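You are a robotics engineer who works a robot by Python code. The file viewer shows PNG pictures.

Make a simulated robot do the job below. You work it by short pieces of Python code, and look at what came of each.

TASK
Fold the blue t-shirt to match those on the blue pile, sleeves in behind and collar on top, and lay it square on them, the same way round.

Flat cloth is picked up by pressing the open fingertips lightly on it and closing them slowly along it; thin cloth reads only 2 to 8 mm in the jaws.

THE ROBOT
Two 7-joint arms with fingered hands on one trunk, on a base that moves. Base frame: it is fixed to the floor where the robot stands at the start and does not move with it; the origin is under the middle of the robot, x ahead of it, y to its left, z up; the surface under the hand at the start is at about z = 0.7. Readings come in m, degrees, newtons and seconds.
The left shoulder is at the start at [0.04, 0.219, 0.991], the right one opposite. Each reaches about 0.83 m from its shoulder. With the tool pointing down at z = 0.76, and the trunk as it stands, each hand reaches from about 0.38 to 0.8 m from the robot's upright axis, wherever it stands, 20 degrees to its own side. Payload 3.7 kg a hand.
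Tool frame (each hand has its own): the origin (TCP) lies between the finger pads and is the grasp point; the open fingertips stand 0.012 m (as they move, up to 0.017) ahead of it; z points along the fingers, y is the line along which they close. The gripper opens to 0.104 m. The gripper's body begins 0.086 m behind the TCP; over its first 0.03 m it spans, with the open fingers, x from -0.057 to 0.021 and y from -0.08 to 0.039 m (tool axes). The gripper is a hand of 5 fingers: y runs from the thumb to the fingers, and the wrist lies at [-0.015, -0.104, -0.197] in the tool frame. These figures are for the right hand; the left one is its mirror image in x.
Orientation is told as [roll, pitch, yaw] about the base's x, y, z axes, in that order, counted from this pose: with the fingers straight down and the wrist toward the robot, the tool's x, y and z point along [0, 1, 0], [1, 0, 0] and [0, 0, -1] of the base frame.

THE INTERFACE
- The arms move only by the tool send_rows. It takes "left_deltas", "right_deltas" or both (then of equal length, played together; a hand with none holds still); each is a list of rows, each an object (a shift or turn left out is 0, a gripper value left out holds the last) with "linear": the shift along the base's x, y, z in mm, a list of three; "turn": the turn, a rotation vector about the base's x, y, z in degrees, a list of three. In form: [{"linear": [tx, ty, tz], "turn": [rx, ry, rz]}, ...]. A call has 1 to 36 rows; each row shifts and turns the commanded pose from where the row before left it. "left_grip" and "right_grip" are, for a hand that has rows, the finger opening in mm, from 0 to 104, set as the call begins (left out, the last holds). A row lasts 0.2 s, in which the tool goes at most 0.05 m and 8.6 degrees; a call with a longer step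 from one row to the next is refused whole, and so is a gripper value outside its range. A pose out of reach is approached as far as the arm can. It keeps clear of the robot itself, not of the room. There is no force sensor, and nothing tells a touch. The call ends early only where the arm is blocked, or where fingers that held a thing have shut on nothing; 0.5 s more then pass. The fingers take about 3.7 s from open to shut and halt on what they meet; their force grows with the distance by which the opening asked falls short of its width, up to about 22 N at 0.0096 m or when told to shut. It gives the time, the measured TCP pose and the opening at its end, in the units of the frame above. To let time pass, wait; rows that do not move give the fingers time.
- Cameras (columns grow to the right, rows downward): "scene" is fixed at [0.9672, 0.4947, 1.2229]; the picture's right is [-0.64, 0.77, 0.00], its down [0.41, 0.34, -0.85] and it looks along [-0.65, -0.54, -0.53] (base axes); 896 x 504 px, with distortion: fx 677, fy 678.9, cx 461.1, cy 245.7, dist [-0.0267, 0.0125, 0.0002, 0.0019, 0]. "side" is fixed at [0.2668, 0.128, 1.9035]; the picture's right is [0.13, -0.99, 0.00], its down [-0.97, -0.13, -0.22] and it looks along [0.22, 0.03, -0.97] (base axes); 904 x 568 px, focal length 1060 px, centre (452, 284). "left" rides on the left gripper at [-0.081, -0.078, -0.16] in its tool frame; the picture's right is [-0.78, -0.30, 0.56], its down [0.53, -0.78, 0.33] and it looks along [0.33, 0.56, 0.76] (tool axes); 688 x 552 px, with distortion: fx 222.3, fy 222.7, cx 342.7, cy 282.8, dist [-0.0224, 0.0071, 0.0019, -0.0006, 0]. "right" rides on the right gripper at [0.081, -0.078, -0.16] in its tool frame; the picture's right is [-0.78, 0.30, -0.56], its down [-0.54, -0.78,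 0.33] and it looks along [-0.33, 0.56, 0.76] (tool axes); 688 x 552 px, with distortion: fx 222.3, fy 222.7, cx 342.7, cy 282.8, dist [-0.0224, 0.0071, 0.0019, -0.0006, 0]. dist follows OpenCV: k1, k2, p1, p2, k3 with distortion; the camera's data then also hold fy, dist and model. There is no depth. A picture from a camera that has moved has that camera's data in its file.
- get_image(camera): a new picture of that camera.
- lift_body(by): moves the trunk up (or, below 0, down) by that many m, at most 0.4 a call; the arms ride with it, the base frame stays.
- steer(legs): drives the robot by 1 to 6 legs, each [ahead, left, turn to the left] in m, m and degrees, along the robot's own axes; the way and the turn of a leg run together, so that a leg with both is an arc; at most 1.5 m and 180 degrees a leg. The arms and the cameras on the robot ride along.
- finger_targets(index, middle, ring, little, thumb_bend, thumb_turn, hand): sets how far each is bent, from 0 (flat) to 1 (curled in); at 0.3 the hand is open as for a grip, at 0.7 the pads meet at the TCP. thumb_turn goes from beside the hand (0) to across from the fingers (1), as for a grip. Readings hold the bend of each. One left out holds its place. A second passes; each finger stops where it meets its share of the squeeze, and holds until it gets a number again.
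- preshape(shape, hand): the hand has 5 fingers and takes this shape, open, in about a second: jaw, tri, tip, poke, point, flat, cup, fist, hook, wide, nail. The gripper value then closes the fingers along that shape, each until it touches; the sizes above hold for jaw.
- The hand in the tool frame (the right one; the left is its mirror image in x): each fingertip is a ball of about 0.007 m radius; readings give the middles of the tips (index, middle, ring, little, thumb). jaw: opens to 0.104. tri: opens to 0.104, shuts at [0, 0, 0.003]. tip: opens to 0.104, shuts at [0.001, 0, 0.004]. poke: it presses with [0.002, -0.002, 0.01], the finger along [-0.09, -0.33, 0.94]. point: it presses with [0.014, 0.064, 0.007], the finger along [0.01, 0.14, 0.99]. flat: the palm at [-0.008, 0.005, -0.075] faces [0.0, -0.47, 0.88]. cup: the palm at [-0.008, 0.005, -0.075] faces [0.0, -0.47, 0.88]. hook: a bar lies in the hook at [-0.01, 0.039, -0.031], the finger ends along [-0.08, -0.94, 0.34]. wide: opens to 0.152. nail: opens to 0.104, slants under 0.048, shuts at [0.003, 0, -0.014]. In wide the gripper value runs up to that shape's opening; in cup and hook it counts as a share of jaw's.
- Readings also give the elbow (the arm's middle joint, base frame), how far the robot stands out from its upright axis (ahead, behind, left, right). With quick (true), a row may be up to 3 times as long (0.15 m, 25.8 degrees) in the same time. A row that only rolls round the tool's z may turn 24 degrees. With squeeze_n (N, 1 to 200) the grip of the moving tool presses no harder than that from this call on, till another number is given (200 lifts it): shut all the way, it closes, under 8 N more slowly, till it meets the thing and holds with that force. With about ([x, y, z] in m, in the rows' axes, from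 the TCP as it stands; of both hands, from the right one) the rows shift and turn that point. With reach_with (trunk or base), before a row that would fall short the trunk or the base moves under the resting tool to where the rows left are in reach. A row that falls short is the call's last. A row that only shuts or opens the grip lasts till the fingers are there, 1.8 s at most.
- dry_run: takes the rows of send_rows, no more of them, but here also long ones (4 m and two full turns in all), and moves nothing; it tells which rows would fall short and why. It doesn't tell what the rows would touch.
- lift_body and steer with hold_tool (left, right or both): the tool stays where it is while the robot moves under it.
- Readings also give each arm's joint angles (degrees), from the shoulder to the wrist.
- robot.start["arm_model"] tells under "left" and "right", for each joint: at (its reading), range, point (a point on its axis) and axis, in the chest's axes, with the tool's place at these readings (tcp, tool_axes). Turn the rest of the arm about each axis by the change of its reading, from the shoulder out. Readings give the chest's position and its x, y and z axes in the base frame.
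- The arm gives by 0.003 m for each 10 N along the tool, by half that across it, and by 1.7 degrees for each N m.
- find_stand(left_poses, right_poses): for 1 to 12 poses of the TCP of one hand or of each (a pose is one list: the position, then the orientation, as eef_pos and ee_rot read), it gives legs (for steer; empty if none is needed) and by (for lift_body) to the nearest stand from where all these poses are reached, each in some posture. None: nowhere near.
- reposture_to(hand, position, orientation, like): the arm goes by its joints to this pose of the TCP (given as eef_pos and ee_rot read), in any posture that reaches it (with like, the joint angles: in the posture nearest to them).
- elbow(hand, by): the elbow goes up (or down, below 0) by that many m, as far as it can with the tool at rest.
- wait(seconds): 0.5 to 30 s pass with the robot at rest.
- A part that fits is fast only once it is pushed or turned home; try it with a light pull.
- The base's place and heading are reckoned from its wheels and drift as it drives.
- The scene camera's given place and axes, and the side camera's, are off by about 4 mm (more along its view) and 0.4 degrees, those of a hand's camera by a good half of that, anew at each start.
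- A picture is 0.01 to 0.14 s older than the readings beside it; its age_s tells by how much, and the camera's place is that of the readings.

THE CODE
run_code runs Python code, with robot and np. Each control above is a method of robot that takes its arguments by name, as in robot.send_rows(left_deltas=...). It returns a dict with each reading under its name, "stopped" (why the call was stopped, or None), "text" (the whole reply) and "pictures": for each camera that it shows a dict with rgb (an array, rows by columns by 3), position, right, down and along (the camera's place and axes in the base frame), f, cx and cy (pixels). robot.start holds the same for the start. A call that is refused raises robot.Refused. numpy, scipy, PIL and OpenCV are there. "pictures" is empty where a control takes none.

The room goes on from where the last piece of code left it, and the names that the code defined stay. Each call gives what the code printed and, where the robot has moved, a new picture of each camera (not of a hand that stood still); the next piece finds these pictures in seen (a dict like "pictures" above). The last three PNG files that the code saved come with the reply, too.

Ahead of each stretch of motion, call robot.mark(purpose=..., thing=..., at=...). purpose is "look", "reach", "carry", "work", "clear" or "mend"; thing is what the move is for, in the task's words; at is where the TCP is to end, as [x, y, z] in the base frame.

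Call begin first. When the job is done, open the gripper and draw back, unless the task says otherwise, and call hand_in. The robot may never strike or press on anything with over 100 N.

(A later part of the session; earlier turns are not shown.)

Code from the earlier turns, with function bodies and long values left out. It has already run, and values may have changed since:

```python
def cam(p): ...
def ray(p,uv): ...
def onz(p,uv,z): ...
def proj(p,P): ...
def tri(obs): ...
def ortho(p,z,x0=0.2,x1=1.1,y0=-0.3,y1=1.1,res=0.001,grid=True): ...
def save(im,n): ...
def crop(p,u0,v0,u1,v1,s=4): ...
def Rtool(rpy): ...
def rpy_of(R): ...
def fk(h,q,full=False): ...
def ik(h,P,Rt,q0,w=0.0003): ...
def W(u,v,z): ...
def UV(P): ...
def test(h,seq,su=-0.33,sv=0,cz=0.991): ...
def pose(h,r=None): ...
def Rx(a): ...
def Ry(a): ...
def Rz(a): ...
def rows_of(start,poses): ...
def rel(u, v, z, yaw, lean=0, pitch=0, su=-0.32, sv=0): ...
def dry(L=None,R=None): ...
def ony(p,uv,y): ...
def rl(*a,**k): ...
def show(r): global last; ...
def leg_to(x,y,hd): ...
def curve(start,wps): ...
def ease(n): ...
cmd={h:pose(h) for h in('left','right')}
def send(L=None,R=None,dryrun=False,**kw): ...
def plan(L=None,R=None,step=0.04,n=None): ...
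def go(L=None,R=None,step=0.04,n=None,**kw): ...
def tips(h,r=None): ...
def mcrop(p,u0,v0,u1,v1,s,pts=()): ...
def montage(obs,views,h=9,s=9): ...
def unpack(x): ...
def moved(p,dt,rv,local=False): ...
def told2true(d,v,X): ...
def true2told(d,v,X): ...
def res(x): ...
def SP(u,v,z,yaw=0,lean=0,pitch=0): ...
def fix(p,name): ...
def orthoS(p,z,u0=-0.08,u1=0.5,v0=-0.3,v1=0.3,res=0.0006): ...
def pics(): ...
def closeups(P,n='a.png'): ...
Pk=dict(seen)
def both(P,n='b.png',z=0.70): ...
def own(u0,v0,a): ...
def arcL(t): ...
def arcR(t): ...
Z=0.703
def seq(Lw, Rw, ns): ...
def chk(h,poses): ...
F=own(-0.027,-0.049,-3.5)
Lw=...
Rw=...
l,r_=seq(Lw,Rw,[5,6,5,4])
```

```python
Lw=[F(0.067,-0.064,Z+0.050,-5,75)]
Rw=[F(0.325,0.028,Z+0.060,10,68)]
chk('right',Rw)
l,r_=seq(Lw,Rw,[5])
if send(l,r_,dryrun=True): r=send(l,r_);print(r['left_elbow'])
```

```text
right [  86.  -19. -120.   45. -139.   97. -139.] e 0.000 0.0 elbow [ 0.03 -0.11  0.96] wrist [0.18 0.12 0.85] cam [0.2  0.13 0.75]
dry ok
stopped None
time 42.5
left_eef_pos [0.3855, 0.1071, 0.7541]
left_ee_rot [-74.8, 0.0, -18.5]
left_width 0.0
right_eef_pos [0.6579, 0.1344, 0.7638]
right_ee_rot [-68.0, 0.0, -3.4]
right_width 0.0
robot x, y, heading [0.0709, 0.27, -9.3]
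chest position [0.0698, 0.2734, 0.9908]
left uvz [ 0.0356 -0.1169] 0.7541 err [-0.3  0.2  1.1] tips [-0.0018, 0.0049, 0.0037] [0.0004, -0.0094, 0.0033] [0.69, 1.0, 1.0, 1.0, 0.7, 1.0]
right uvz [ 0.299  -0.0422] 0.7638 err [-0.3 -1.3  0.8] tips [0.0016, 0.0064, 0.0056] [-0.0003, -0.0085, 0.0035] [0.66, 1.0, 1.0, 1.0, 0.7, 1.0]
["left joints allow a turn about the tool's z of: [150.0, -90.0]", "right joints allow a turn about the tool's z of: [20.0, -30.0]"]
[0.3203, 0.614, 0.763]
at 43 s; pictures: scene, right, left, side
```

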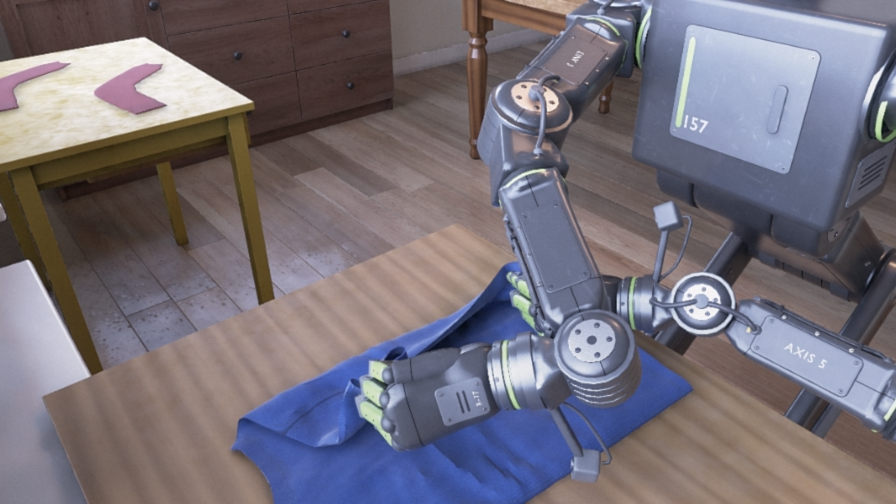

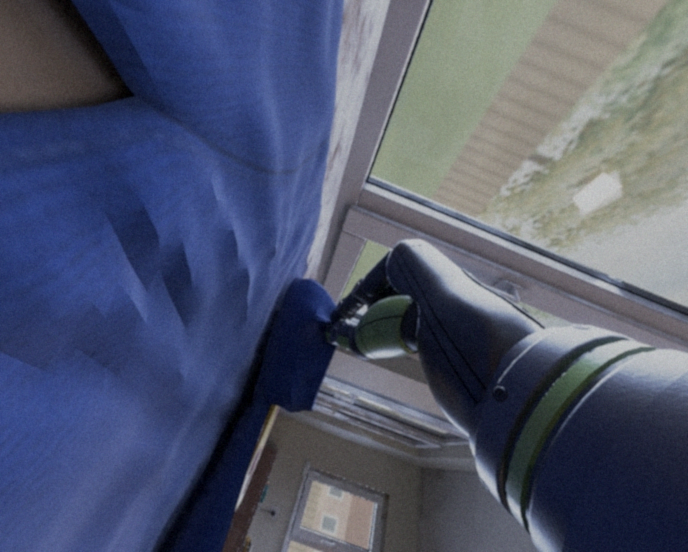

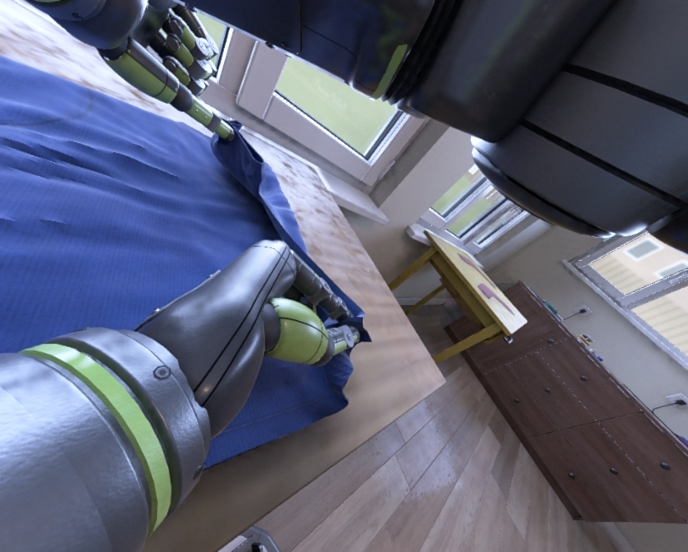

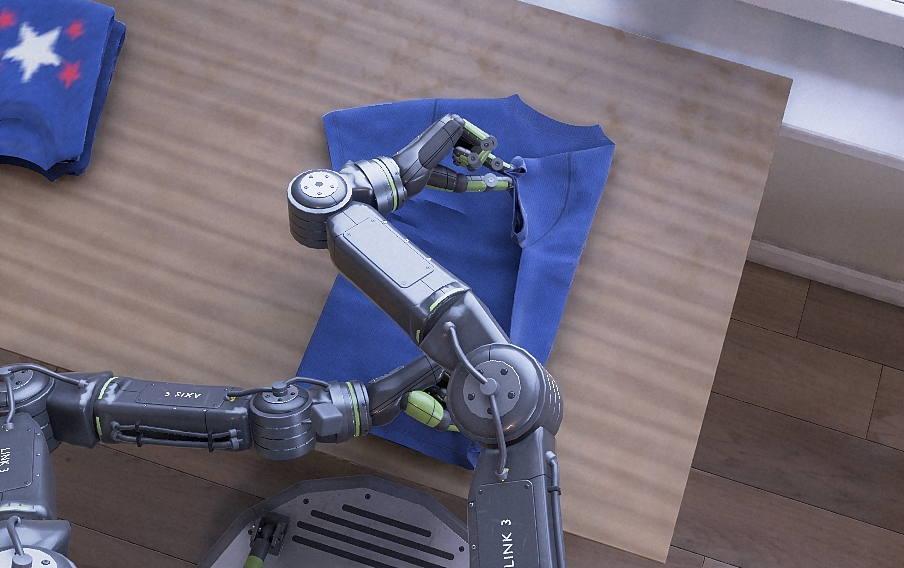

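```python
Pk.update(seen);both(Pk)
save(mcrop(Pk['left'],150,100,430,460,3),'c.png')
```

```text
at 43 s; pictures: b.png, c.png
```

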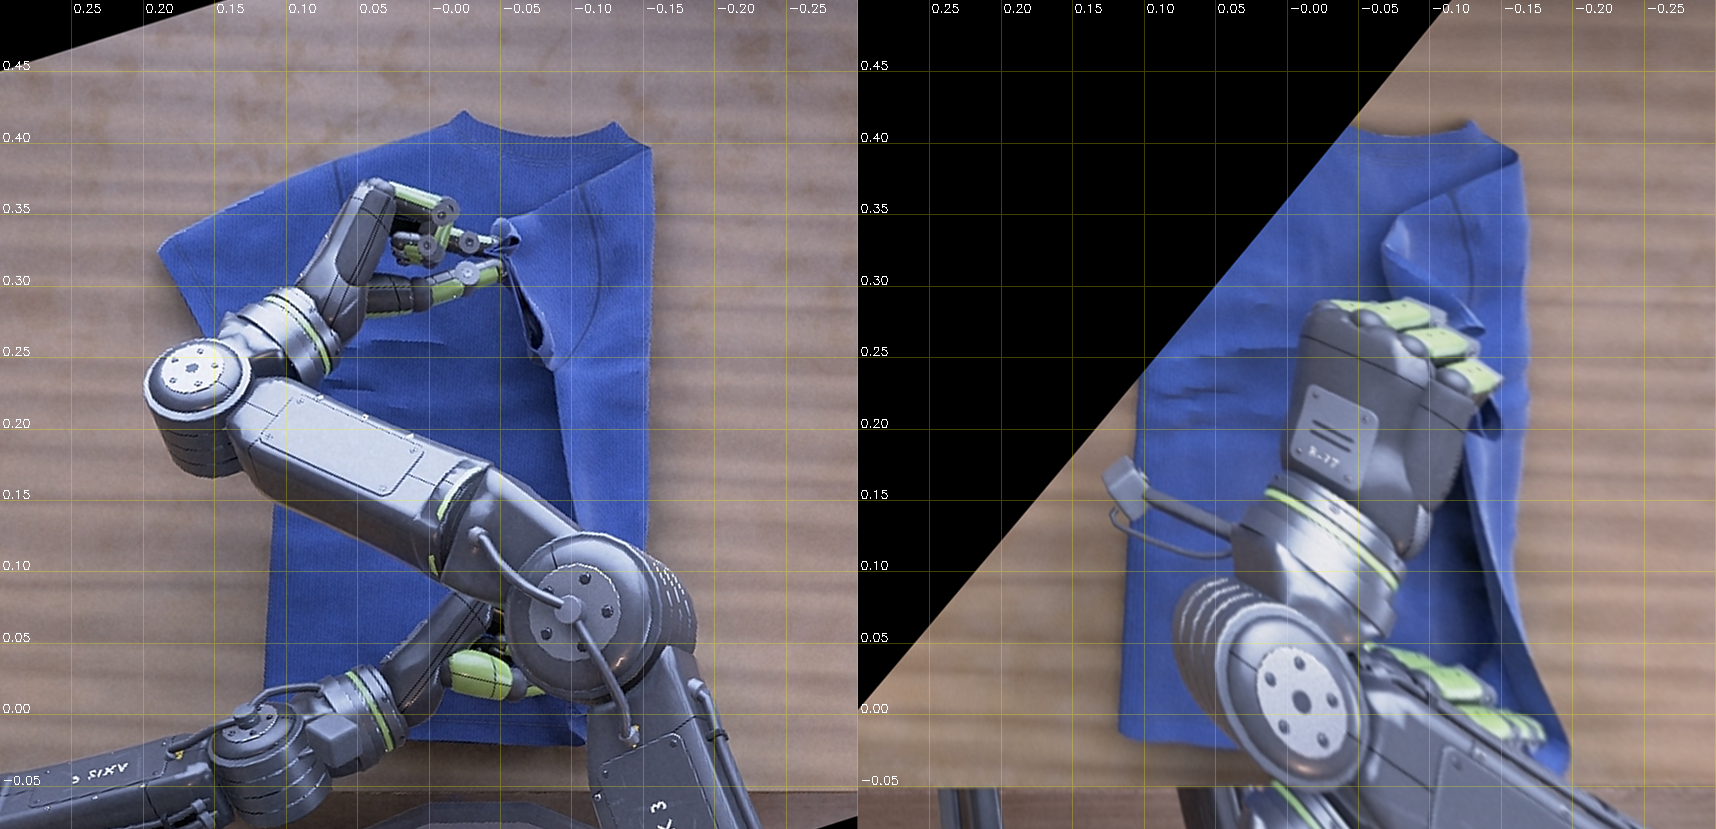

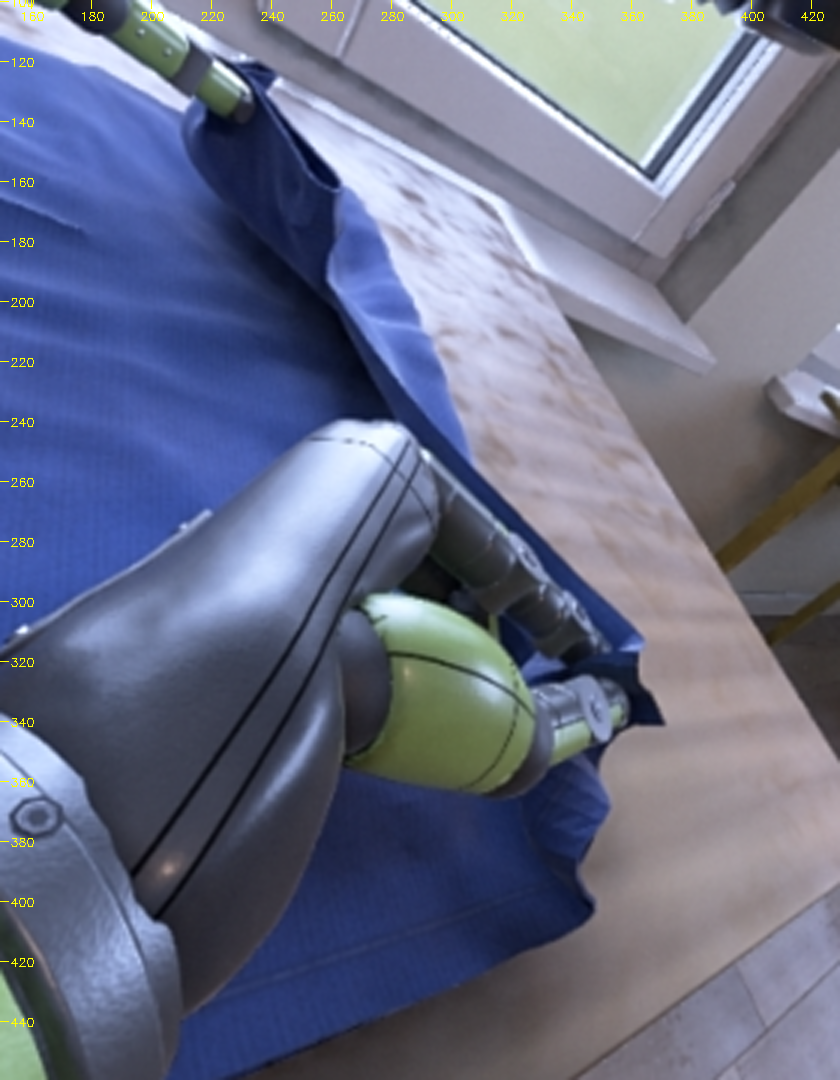

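```python
robot.mark(purpose='clear',thing='right sleeve of the blue t-shirt',at=[float(x) for x in F(0.29,-0.06,0.87)[0]])
r=send(None,[cmd['right']],right_grip=30)
Rw=[F(0.325,0.050,Z+0.085,10,62),F(0.31,0.03,Z+0.135,10,40),F(0.28,-0.08,Z+0.17,10,0)]
Lw=[F(0.064,-0.066,Z+0.050,-5,75),F(0.050,-0.072,Z+0.050,-5,75),F(0.040,-0.072,Z+0.050,-5,75)]
l,r_=seq(Lw,Rw,[3,4,7])
if send(l,r_,dryrun=True): r=send(l,r_);print(r['left_elbow'])
```

```text
stopped None
time 43.8
left_eef_pos [0.3854, 0.1071, 0.7541]
left_ee_rot [-74.8, 0.0, -18.5]
left_width 0.0
right_eef_pos [0.6579, 0.1345, 0.7639]
right_ee_rot [-68.0, 0.0, -3.4]
right_width 0.0309
robot x, y, heading [0.0709, 0.27, -9.3]
chest position [0.0698, 0.2734, 0.9908]
left uvz [ 0.0355 -0.1169] 0.7541 err [-0.4  0.2  1.1] tips [-0.0018, 0.0049, 0.0037] [0.0004, -0.0094, 0.0033] [0.69, 1.0, 1.0, 1.0, 0.7, 1.0]
right uvz [ 0.299  -0.0421] 0.7639 err [-0.3 -1.2  0.9] tips [-0.0001, 0.0224, 0.0046] [0.0001, -0.0233, 0.0025] [0.58, 0.93, 0.95, 0.96, 0.59, 1.0]
["right joints allow a turn about the tool's z of: [20.0, -30.0]"]
dry ok
stopped None
time 47.6
left_eef_pos [0.358, 0.1044, 0.7542]
left_ee_rot [-74.9, 0.0, -18.5]
left_width 0.0
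right_eef_pos [0.5888, 0.0394, 0.8739]
right_ee_rot [0.0, -0.2, -3.5]
right_width 0.0309
robot x, y, heading [0.0709, 0.27, -9.3]
chest position [0.0692, 0.2721, 0.9902]
left uvz [ 0.009  -0.1244] 0.7542 err [ 0.3 -1.1  1.2] tips [-0.0018, 0.0049, 0.0037] [0.0004, -0.0094, 0.0033] [0.69, 1.0, 1.0, 1.0, 0.7, 1.0]
right uvz [ 0.2476 -0.1479] 0.8739 err [-0.3 -1.9  0.9] tips [-0.0001, 0.0224, 0.0046] [0.0001, -0.0233, 0.0025] [0.58, 0.93, 0.95, 0.96, 0.59, 1.0]
["left joints allow a turn about the tool's z of: [330.0, -120.0]", "right joints allow a turn about the tool's z of: [130.0, -30.0]"]
[0.3028, 0.612, 0.749]
at 48 s; pictures: scene, right, left, side
```

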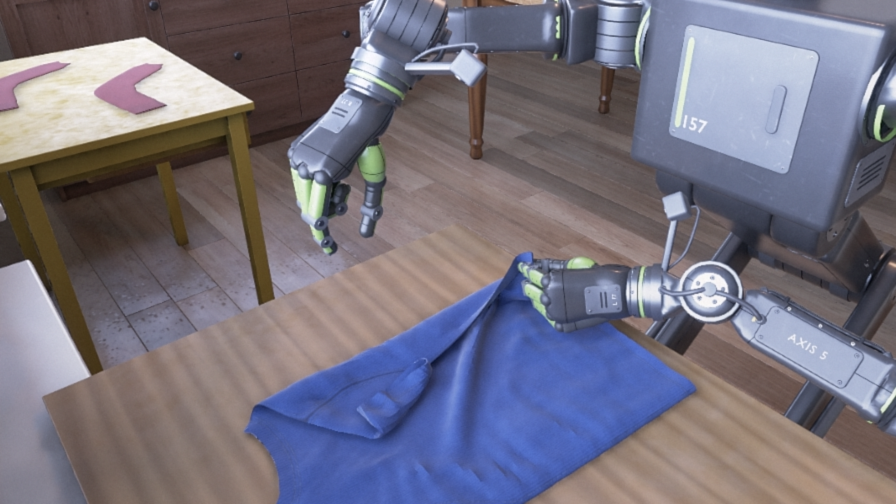

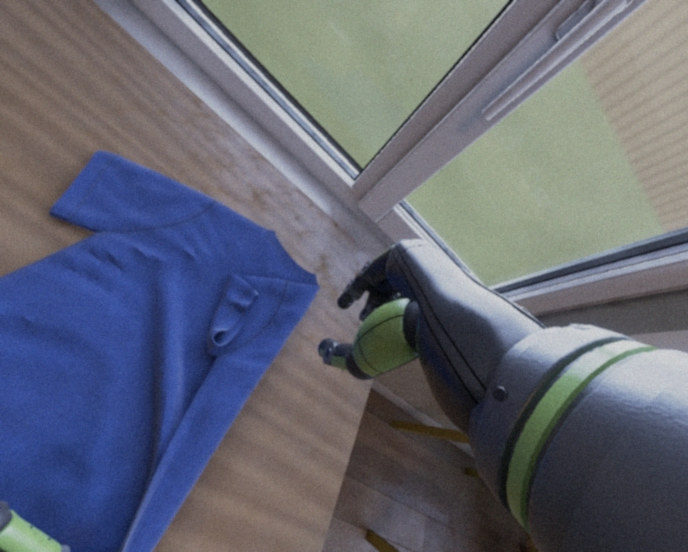

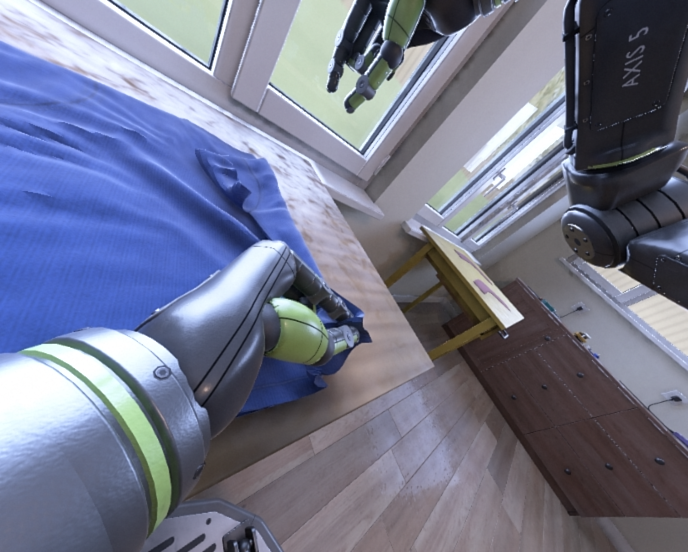

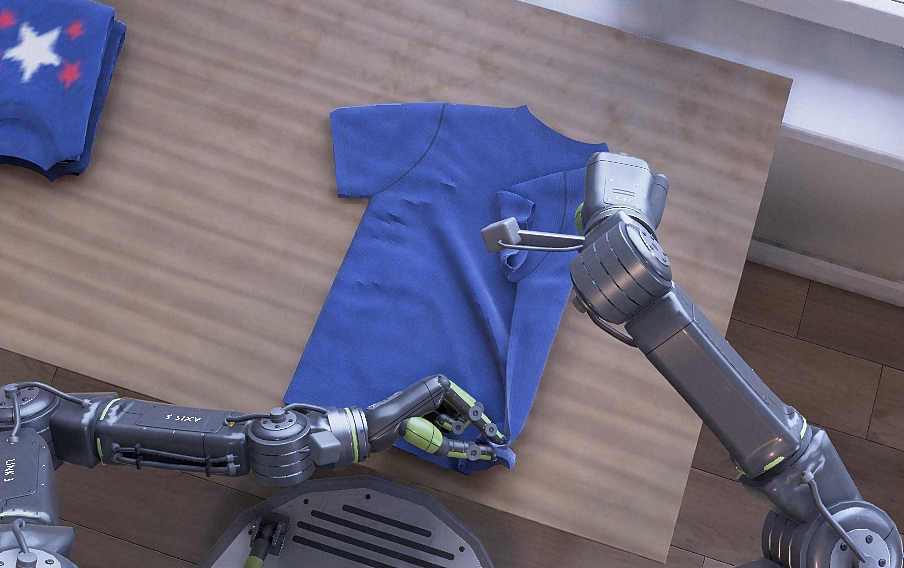

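```python
Pk.update(seen);both(Pk)
save(mcrop(Pk['scene'],200,230,650,504,3),'a.png')
save(mcrop(Pk['left'],150,100,430,460,3),'c.png')
```

```text
at 48 s; pictures: b.png, a.png, c.png
```

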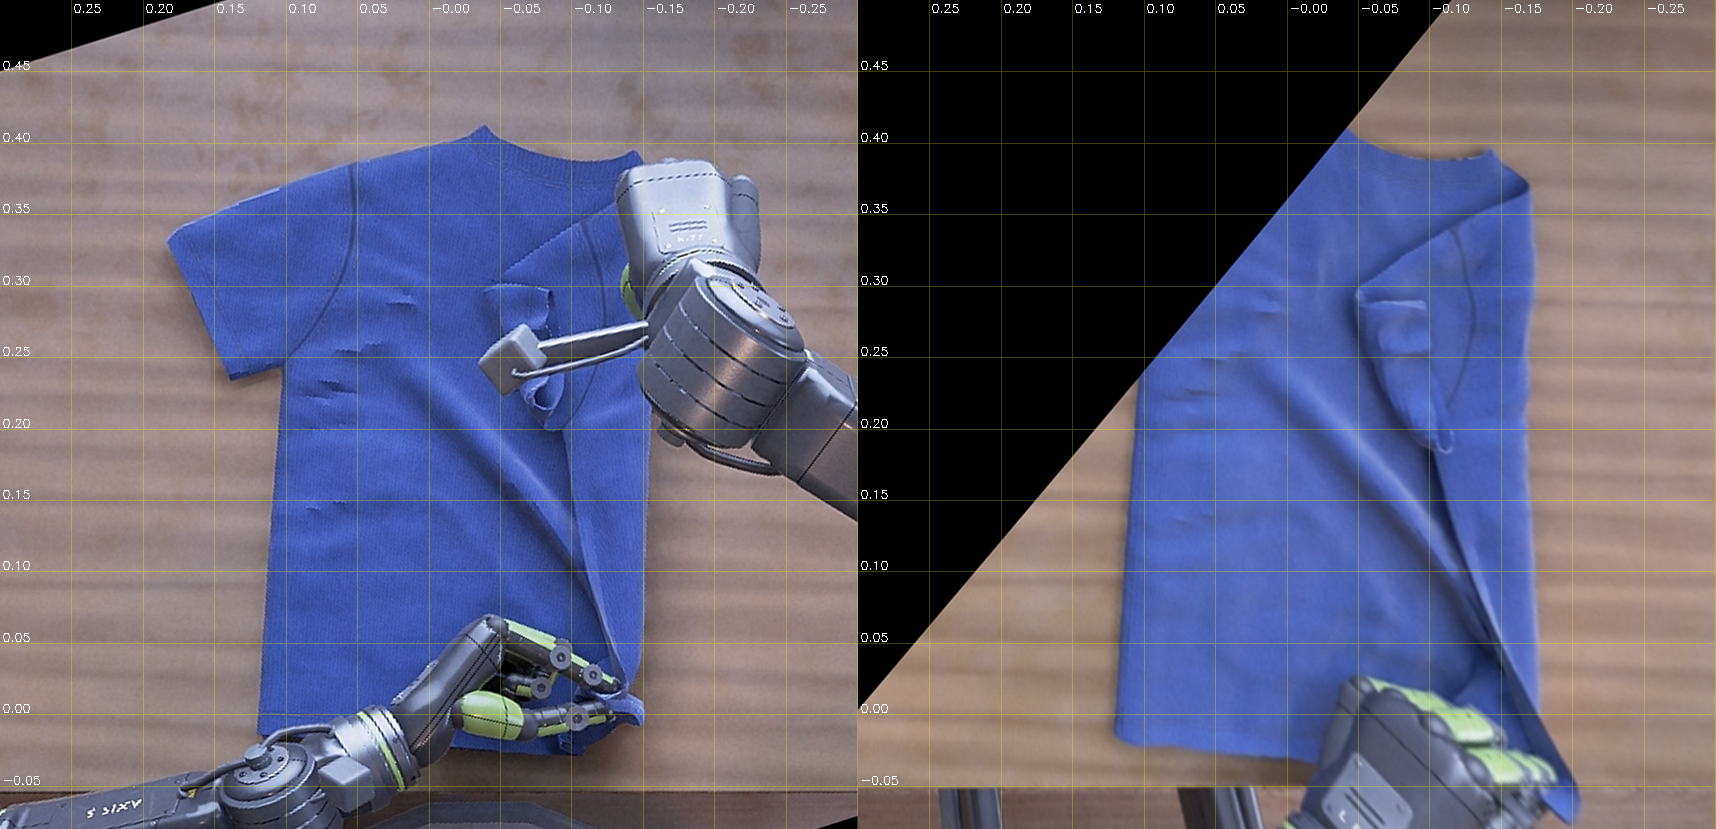

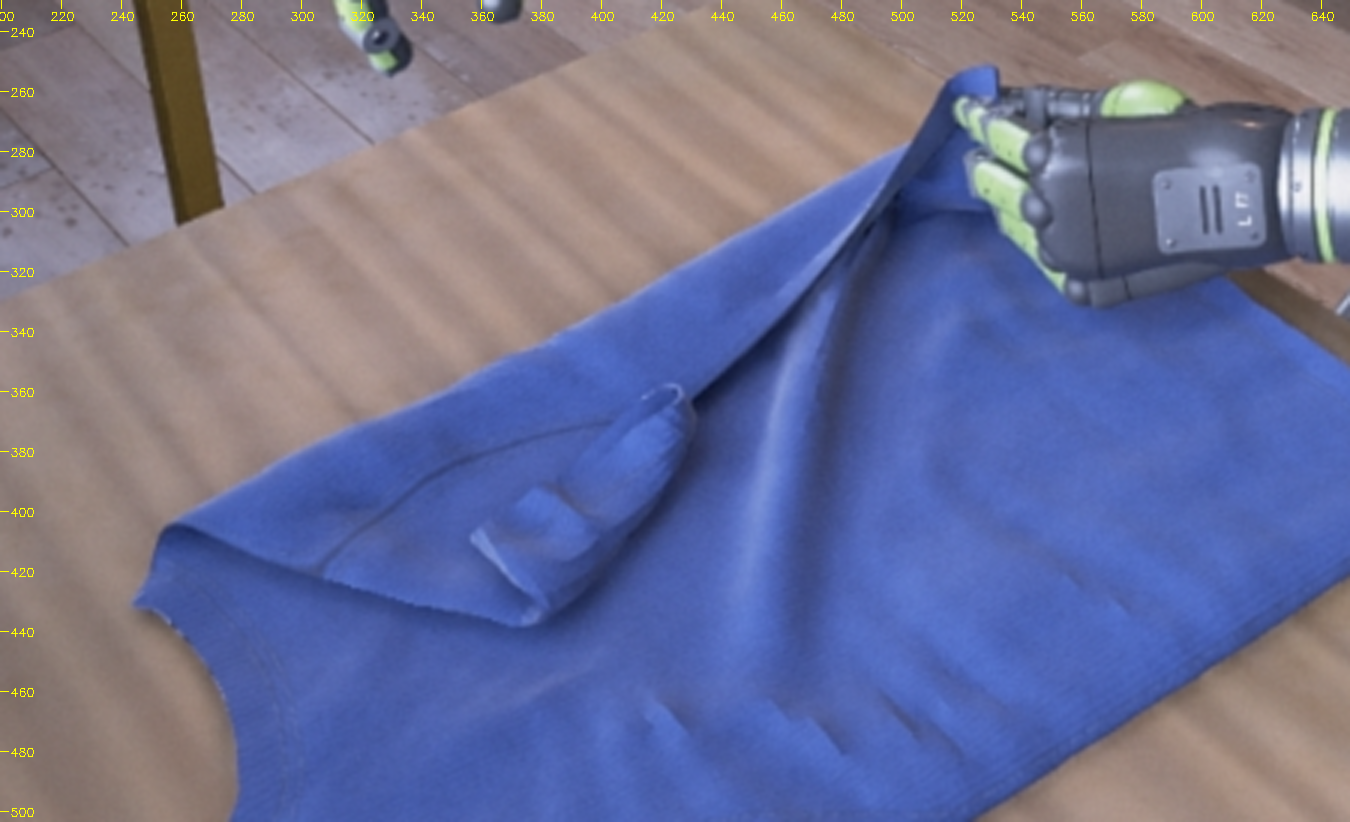

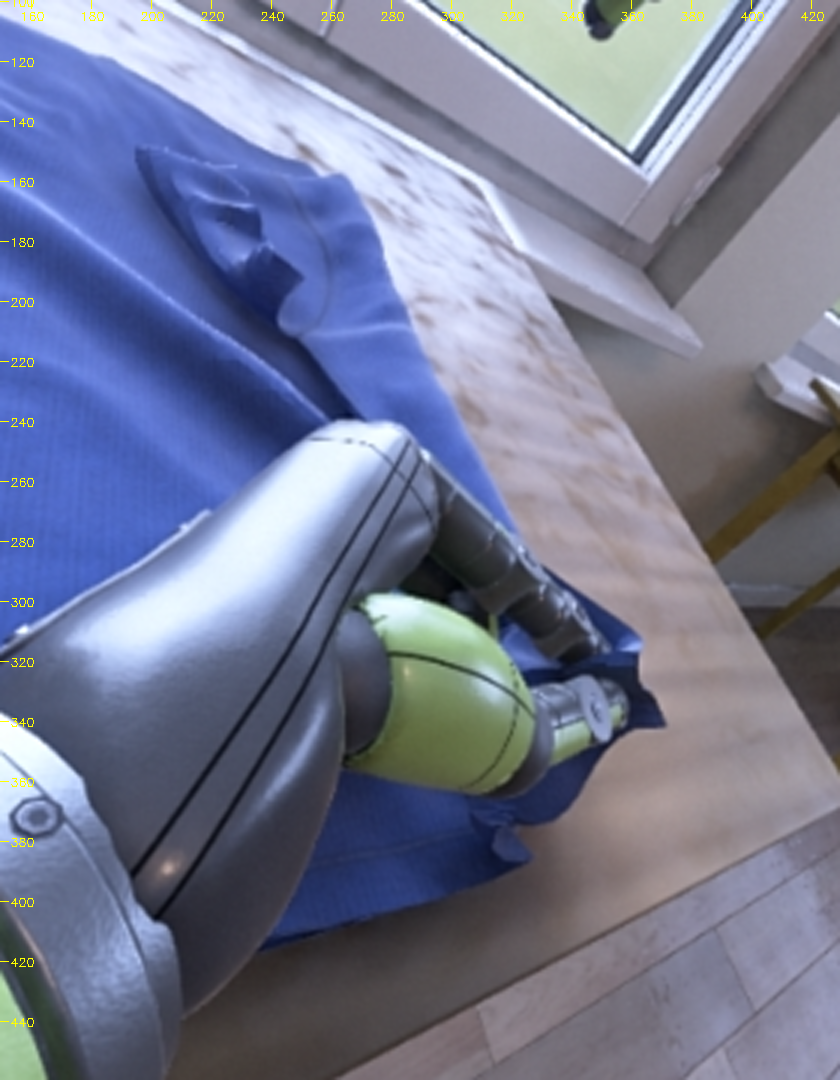

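```python
def fx(P): return {k:fix(P[k],k) for k in P}
Q=fx(Pk)
def t3(*o):
    X,e=tri([(Q[c],uv) for c,uv in o]);print(np.round(np.r_[UV(X)[0],X[2]],4),e)
save(np.hstack([mcrop(Pk['side'],480,160,580,300,6),mcrop(Pk['right'],190,250,290,390,6)]),'a.png')
t3(('side',(534,205)),('scene',(357,408)),('right',(259,293)))
t3(('side',(497,192)),('scene',(375,438)),('right',(235,274)))
t3(('side',(607,143)),('scene',(245,430)),('right',(317,274)))
t3(('side',(526,105)),('right',(274,230)))
t3(('side',(565,172)),('scene',(304,423)),('right',(288,281)))
```

```text
[ 0.2938 -0.0847  0.7125] [0.003, 0.0004, 0.0027]
[ 0.2985 -0.041   0.7075] [0.0042, 0.0026, 0.0019]
[ 0.3952 -0.1441  0.7009] [0.0021, 0.0017, 0.0019]
[ 0.4105 -0.0383  0.7036] [0.0019, 0.0019]
[ 0.3444 -0.1082  0.7056] [0.0013, 0.0002, 0.0013]
at 48 s; pictures: a.png
```

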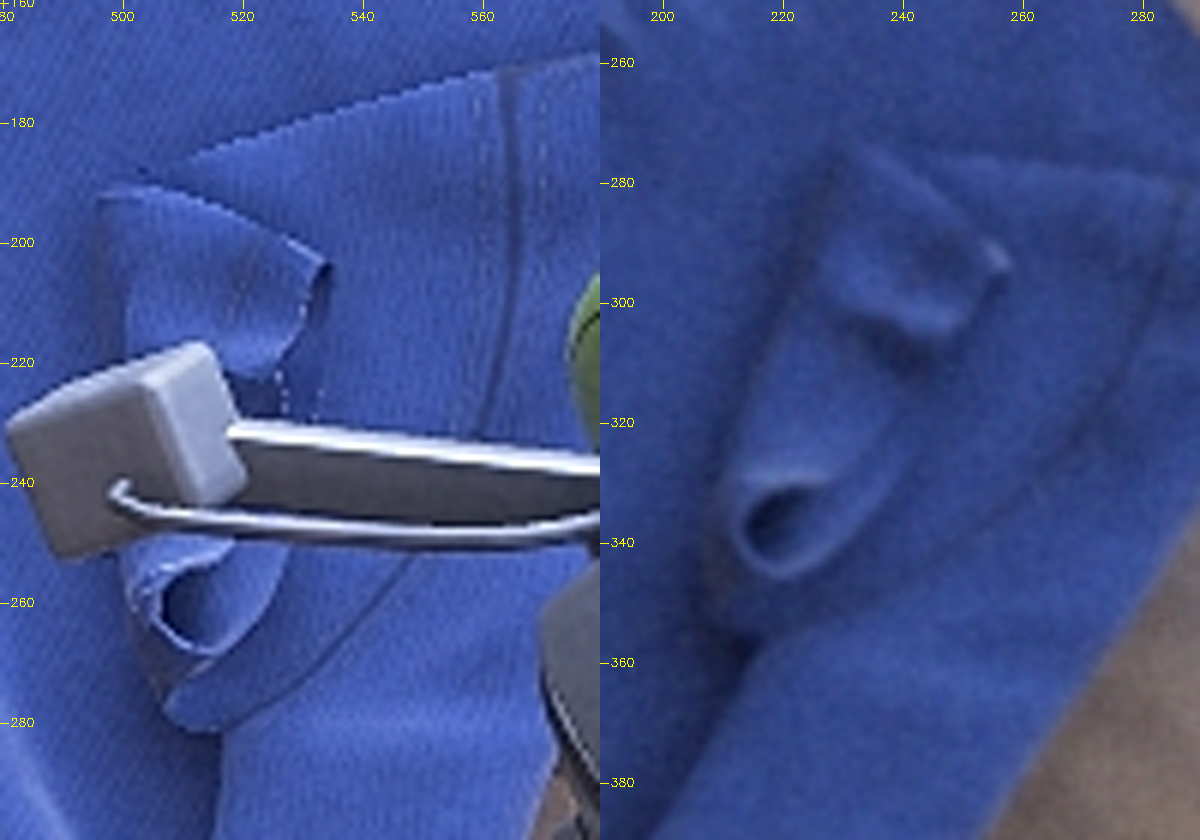

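```python
robot.mark(purpose='mend',thing='turned-back cuff of the blue t-shirt',at=[float(x) for x in W(0.255,0.0,0.74)])
Rw=[SP(0.254,-0.122,0.76,0,-10),SP(0.254,-0.112,0.719,0,-15),SP(0.254,-0.085,0.7175,0,-15),SP(0.252,-0.045,0.724,0,-12),SP(0.248,-0.005,0.729,0,-8),SP(0.235,0.005,0.77,5,-5)]
Lw=[SP(0.014,-0.135,Z+0.051,-8.5,73),SP(0.017,-0.150,Z+0.050,-8.5,70)];Lw+=[Lw[-1]]*4
l,r_=seq(Lw,Rw,[4,3,3,3,3,3])
if send(l,r_,dryrun=True): r=send(l,r_);print(r['left_elbow'])
```

```text
dry ok
stopped None
time 52.9
left_eef_pos [0.361, 0.0772, 0.7538]
left_ee_rot [-69.9, 0.0, -18.5]
left_width 0.0
right_eef_pos [0.6024, 0.1912, 0.7705]
right_ee_rot [5.0, -0.2, -5.3]
right_width 0.0309
robot x, y, heading [0.0709, 0.27, -9.3]
chest position [0.0695, 0.2724, 0.9916]
left uvz [ 0.0167 -0.1506] 0.7538 err [-0.4 -0.5  0.8] tips [-0.0018, 0.0049, 0.0037] [0.0004, -0.0094, 0.0033] [0.69, 1.0, 1.0, 1.0, 0.7, 1.0]
right uvz [0.2344 0.004 ] 0.7705 err [-0.8 -0.9  0.5] tips [-0.0001, 0.0224, 0.0046] [0.0001, -0.0233, 0.0025] [0.58, 0.93, 0.95, 0.96, 0.59, 1.0]
["left joints allow a turn about the tool's z of: [190.0, -120.0]", "right joints allow a turn about the tool's z of: [110.0, -50.0]"]
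[0.3291, 0.5791, 0.7532]
at 53 s; pictures: scene, right, left, side
```

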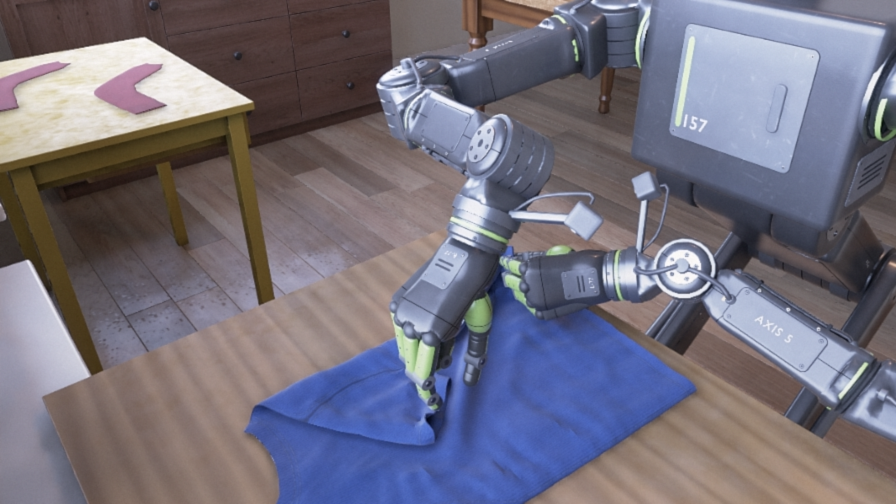

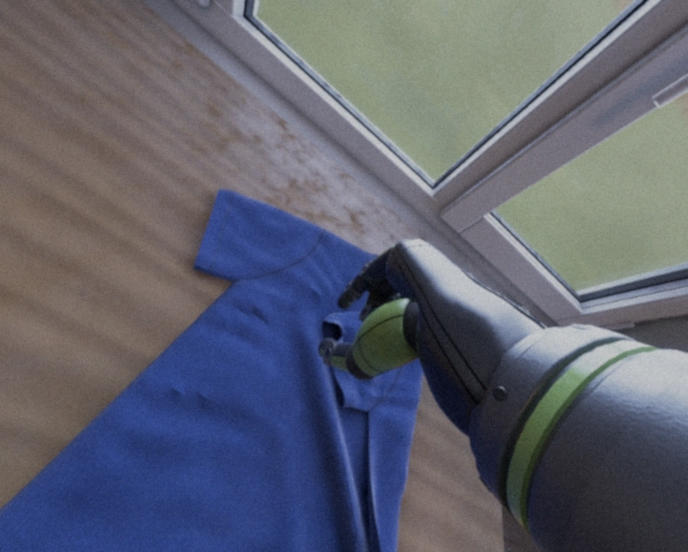

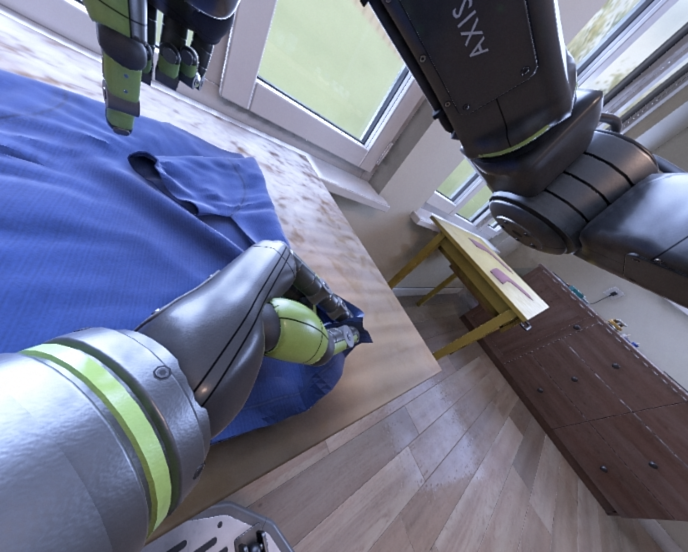

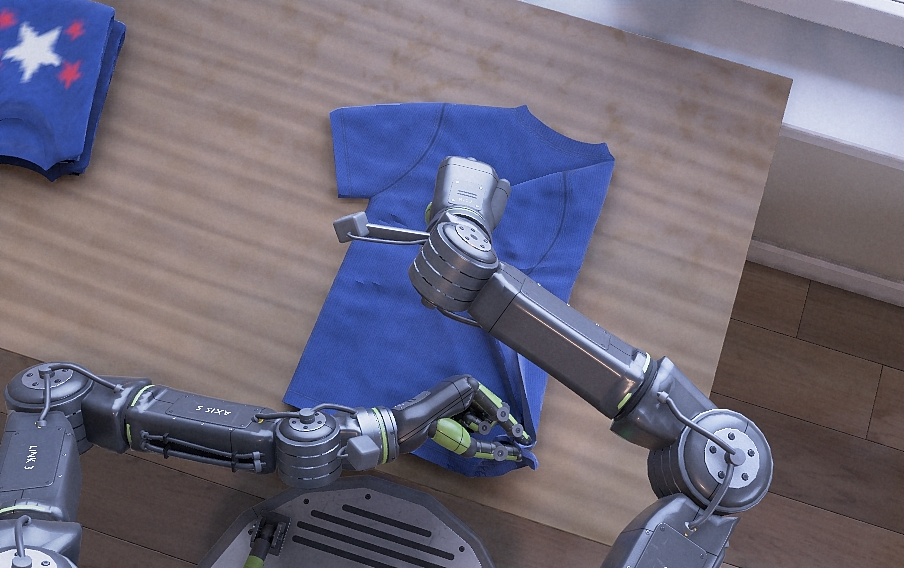

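```python
Pk.update(seen);both(Pk)
save(mcrop(Pk['scene'],200,230,650,504,3),'a.png')
save(mcrop(Pk['left'],150,100,430,460,3),'c.png')
```

```text
at 53 s; pictures: b.png, a.png, c.png
```

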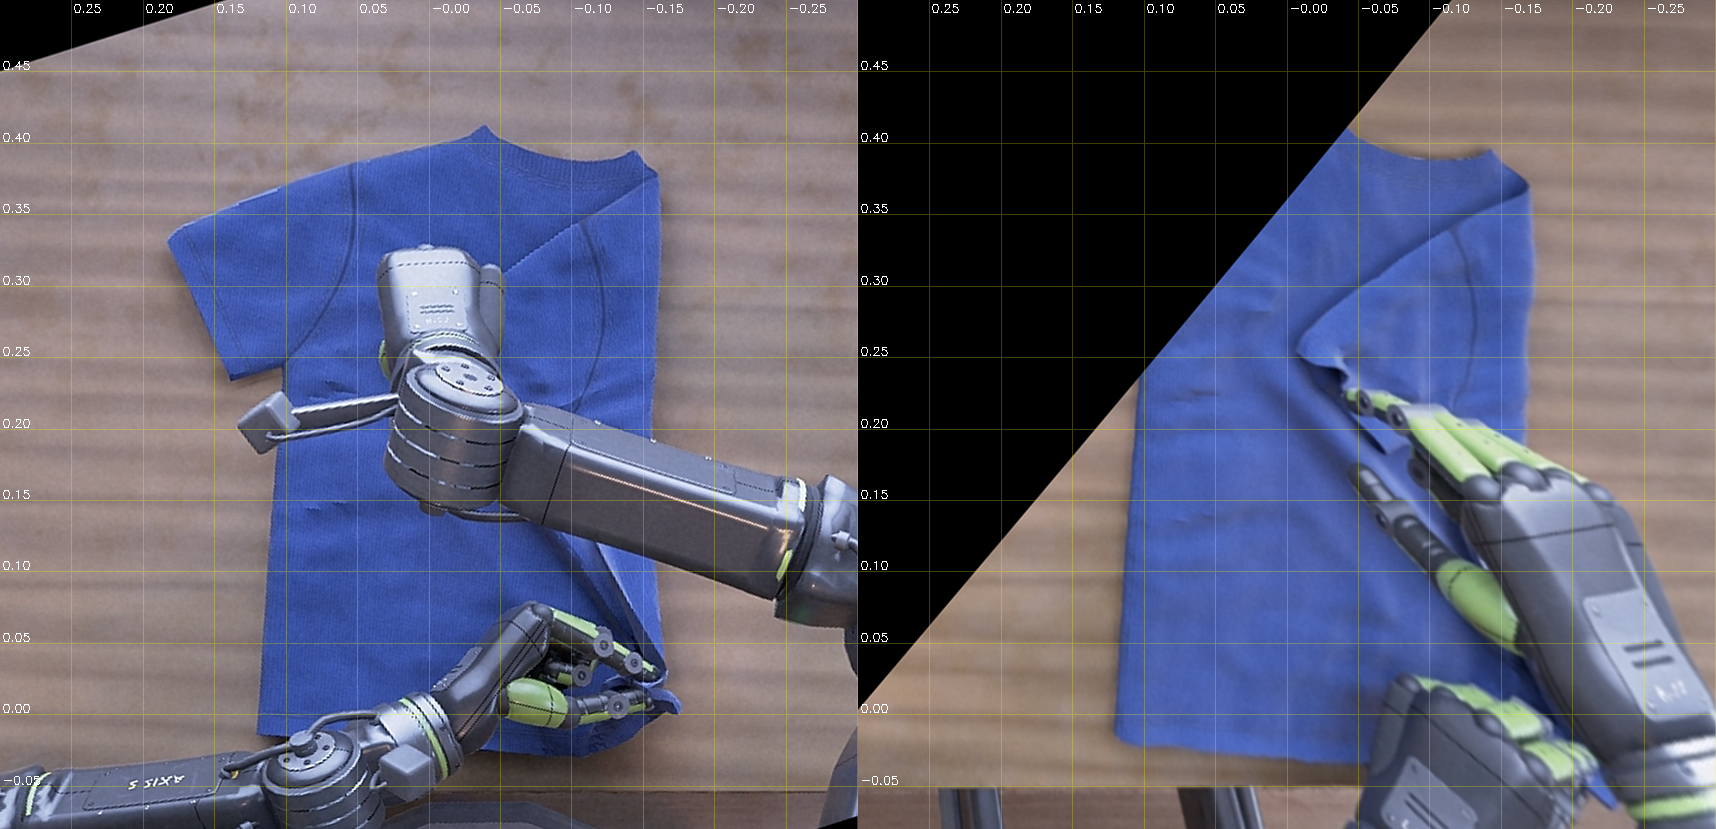

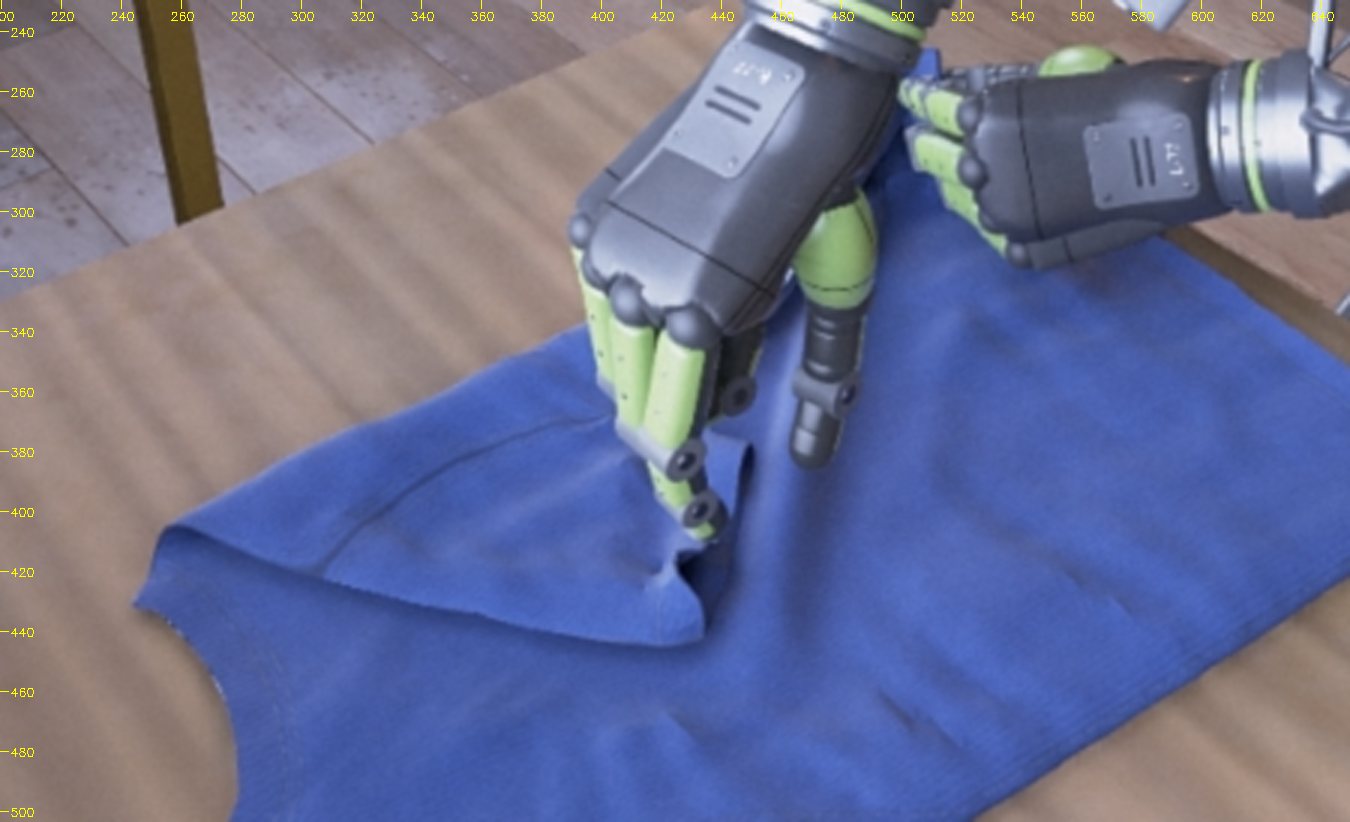

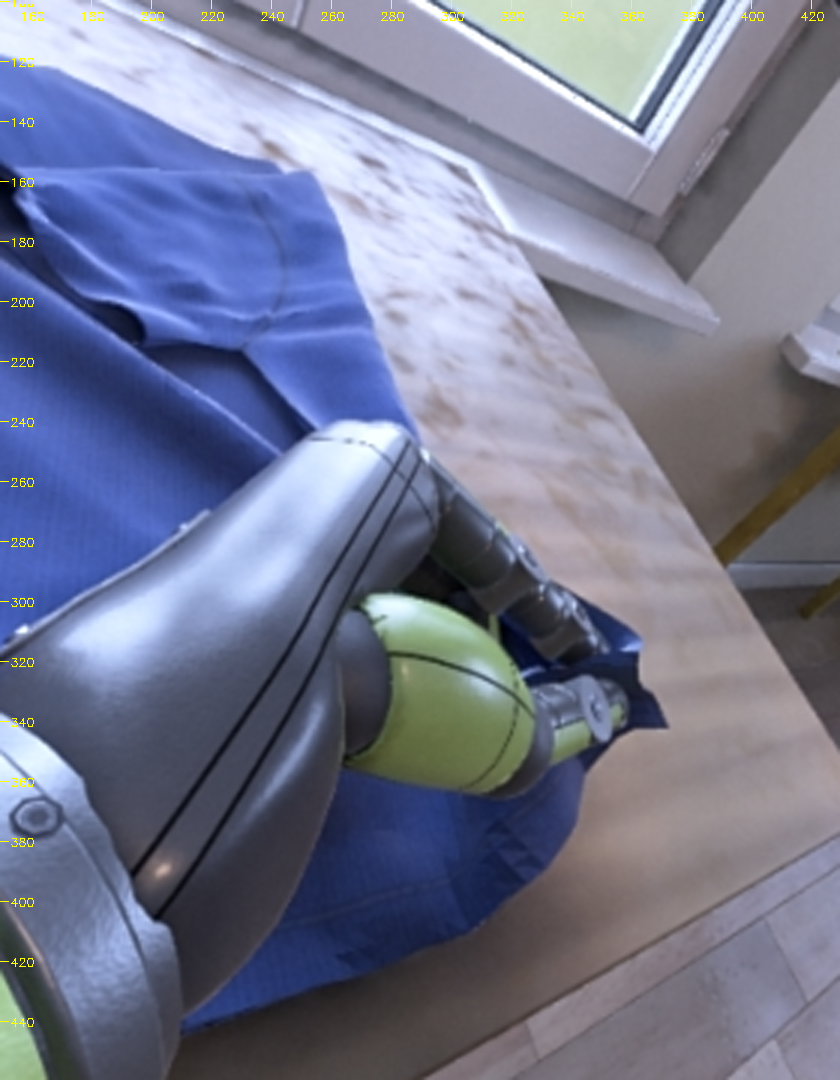

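```python
Rw=[SP(0.12,-0.12,0.81,15,-8),SP(0.04,-0.182,0.785,25,-10),SP(0.032,-0.172,0.733,25,-10)]
Lw=[SP(0.017,-0.146,Z+0.050,-8.5,71),SP(0.017,-0.138,Z+0.050,-8.5,72),SP(0.017,-0.135,Z+0.050,-8.5,72)]
l,r_=seq(Lw,Rw,[5,4,4])
Rw2=[SP(0.032,-0.168,0.733,25,-8),SP(0.032,-0.125,0.732,20,5),SP(0.032,-0.085,0.726,15,10),SP(0.034,-0.05,0.724,12,10),SP(0.04,-0.03,0.77,12,5)]
Lw2=[SP(0.02,-0.09,0.775,-8.5,65),SP(0.04,-0.02,0.80,-8.5,55),SP(0.07,0.05,0.82,-8.5,45),SP(0.11,0.11,0.84,-8.5,30),SP(0.15,0.15,0.85,-8.5,15)]
sv=dict(cmd);cmd['left'],cmd['right']=l[-1],r_[-1];l2,r2_=seq(Lw2,Rw2,[3,3,3,3,3]);cmd.update(sv)
ok=send(l+l2,r_+r2_,dryrun=True)
if ok:
    robot.mark(purpose='work',thing='fold the right hem corner of the blue t-shirt in',at=[float(x) for x in W(0.034,-0.05,0.724)])
    r=send(l,r_)
```

```text
['right hand would fall short: row 20, 21, 22, 23 (row 20: joint 4 at its end (1 is at the shoulder); short by 0.011 m and 4.0 degrees; another posture of the arm reaches the last pose; with reach_with the robot looks for a place from which the rows are in reach)', 'left fingertips at the last pose, as now bent (base frame): [[0.548, 0.345, 0.847], [0.55, 0.372, 0.906], [0.554, 0.39, 0.908], [0.556, 0.403, 0.909], [0.535, 0.352, 0.847]]']
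at 53 s; pictures: scene, side
```

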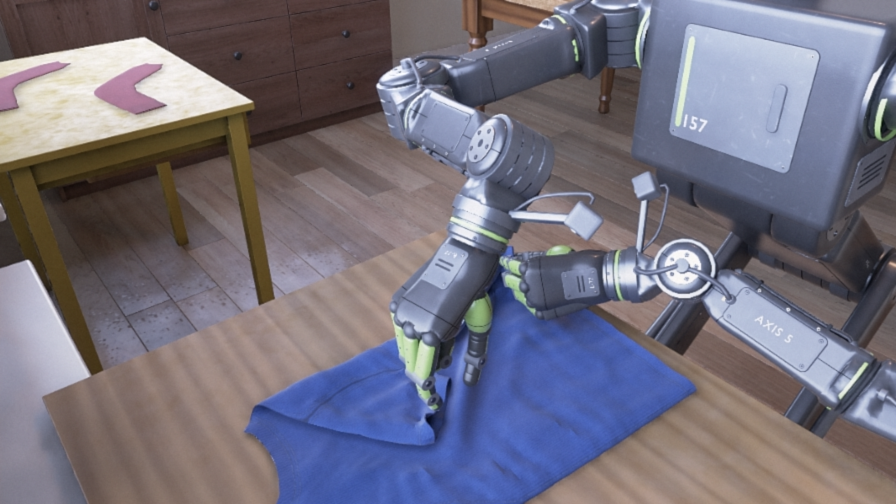

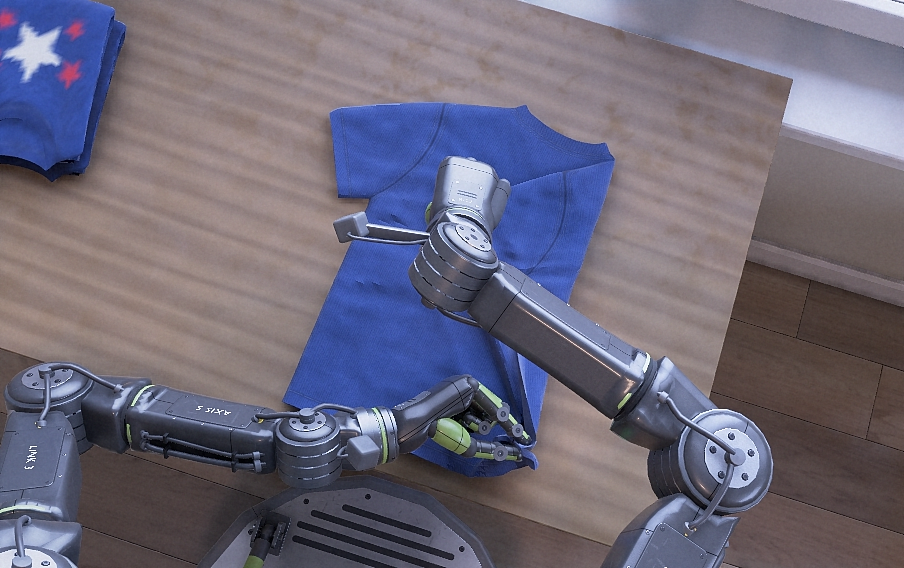

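```python
Rw=[SP(0.12,-0.12,0.81,15,-8,4),SP(0.04,-0.182,0.785,25,-10,10),SP(0.030,-0.172,0.735,25,-10,10)]
l,r_=seq(Lw,Rw,[5,4,4])
Rw2=[SP(0.030,-0.168,0.735,25,-8,10),SP(0.030,-0.125,0.734,22,3,12),SP(0.030,-0.085,0.729,20,8,12),SP(0.032,-0.05,0.727,18,8,10),SP(0.045,-0.03,0.78,18,5,10)]
sv=dict(cmd);cmd['left'],cmd['right']=l[-1],r_[-1];l2,r2_=seq(Lw2,Rw2,[3,3,3,3,3]);cmd.update(sv)
ok=send(l+l2,r_+r2_,dryrun=True)
if ok:
    robot.mark(purpose='work',thing='fold the right hem corner of the blue t-shirt in',at=[float(x) for x in W(0.034,-0.05,0.724)])
    r=send(l,r_)
```

```text
dry ok
stopped None
time 56.9
left_eef_pos [0.3632, 0.0917, 0.7538]
left_ee_rot [-71.6, 0.1, -18.5]
left_width 0.0
right_eef_pos [0.3693, 0.0523, 0.7359]
right_ee_rot [10.2, 9.7, 16.7]
right_width 0.0309
robot x, y, heading [0.0709, 0.27, -9.3]
chest position [0.0683, 0.2712, 0.9915]
left uvz [ 0.0163 -0.1359] 0.7538 err [-0.8 -0.8  0.8] tips [-0.0018, 0.0049, 0.0037] [0.0004, -0.0094, 0.0033] [0.69, 1.0, 1.0, 1.0, 0.7, 1.0]
right uvz [ 0.0293 -0.1737] 0.7359 err [-1.  -1.5  0.9] tips [-0.0001, 0.0224, 0.0046] [0.0001, -0.0233, 0.0025] [0.58, 0.93, 0.95, 0.96, 0.59, 1.0]
["left joints allow a turn about the tool's z of: [330.0, -120.0]", "right joints allow a turn about the tool's z of: [320.0, -20.0]"]
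at 57 s; pictures: scene, right, left, side
```

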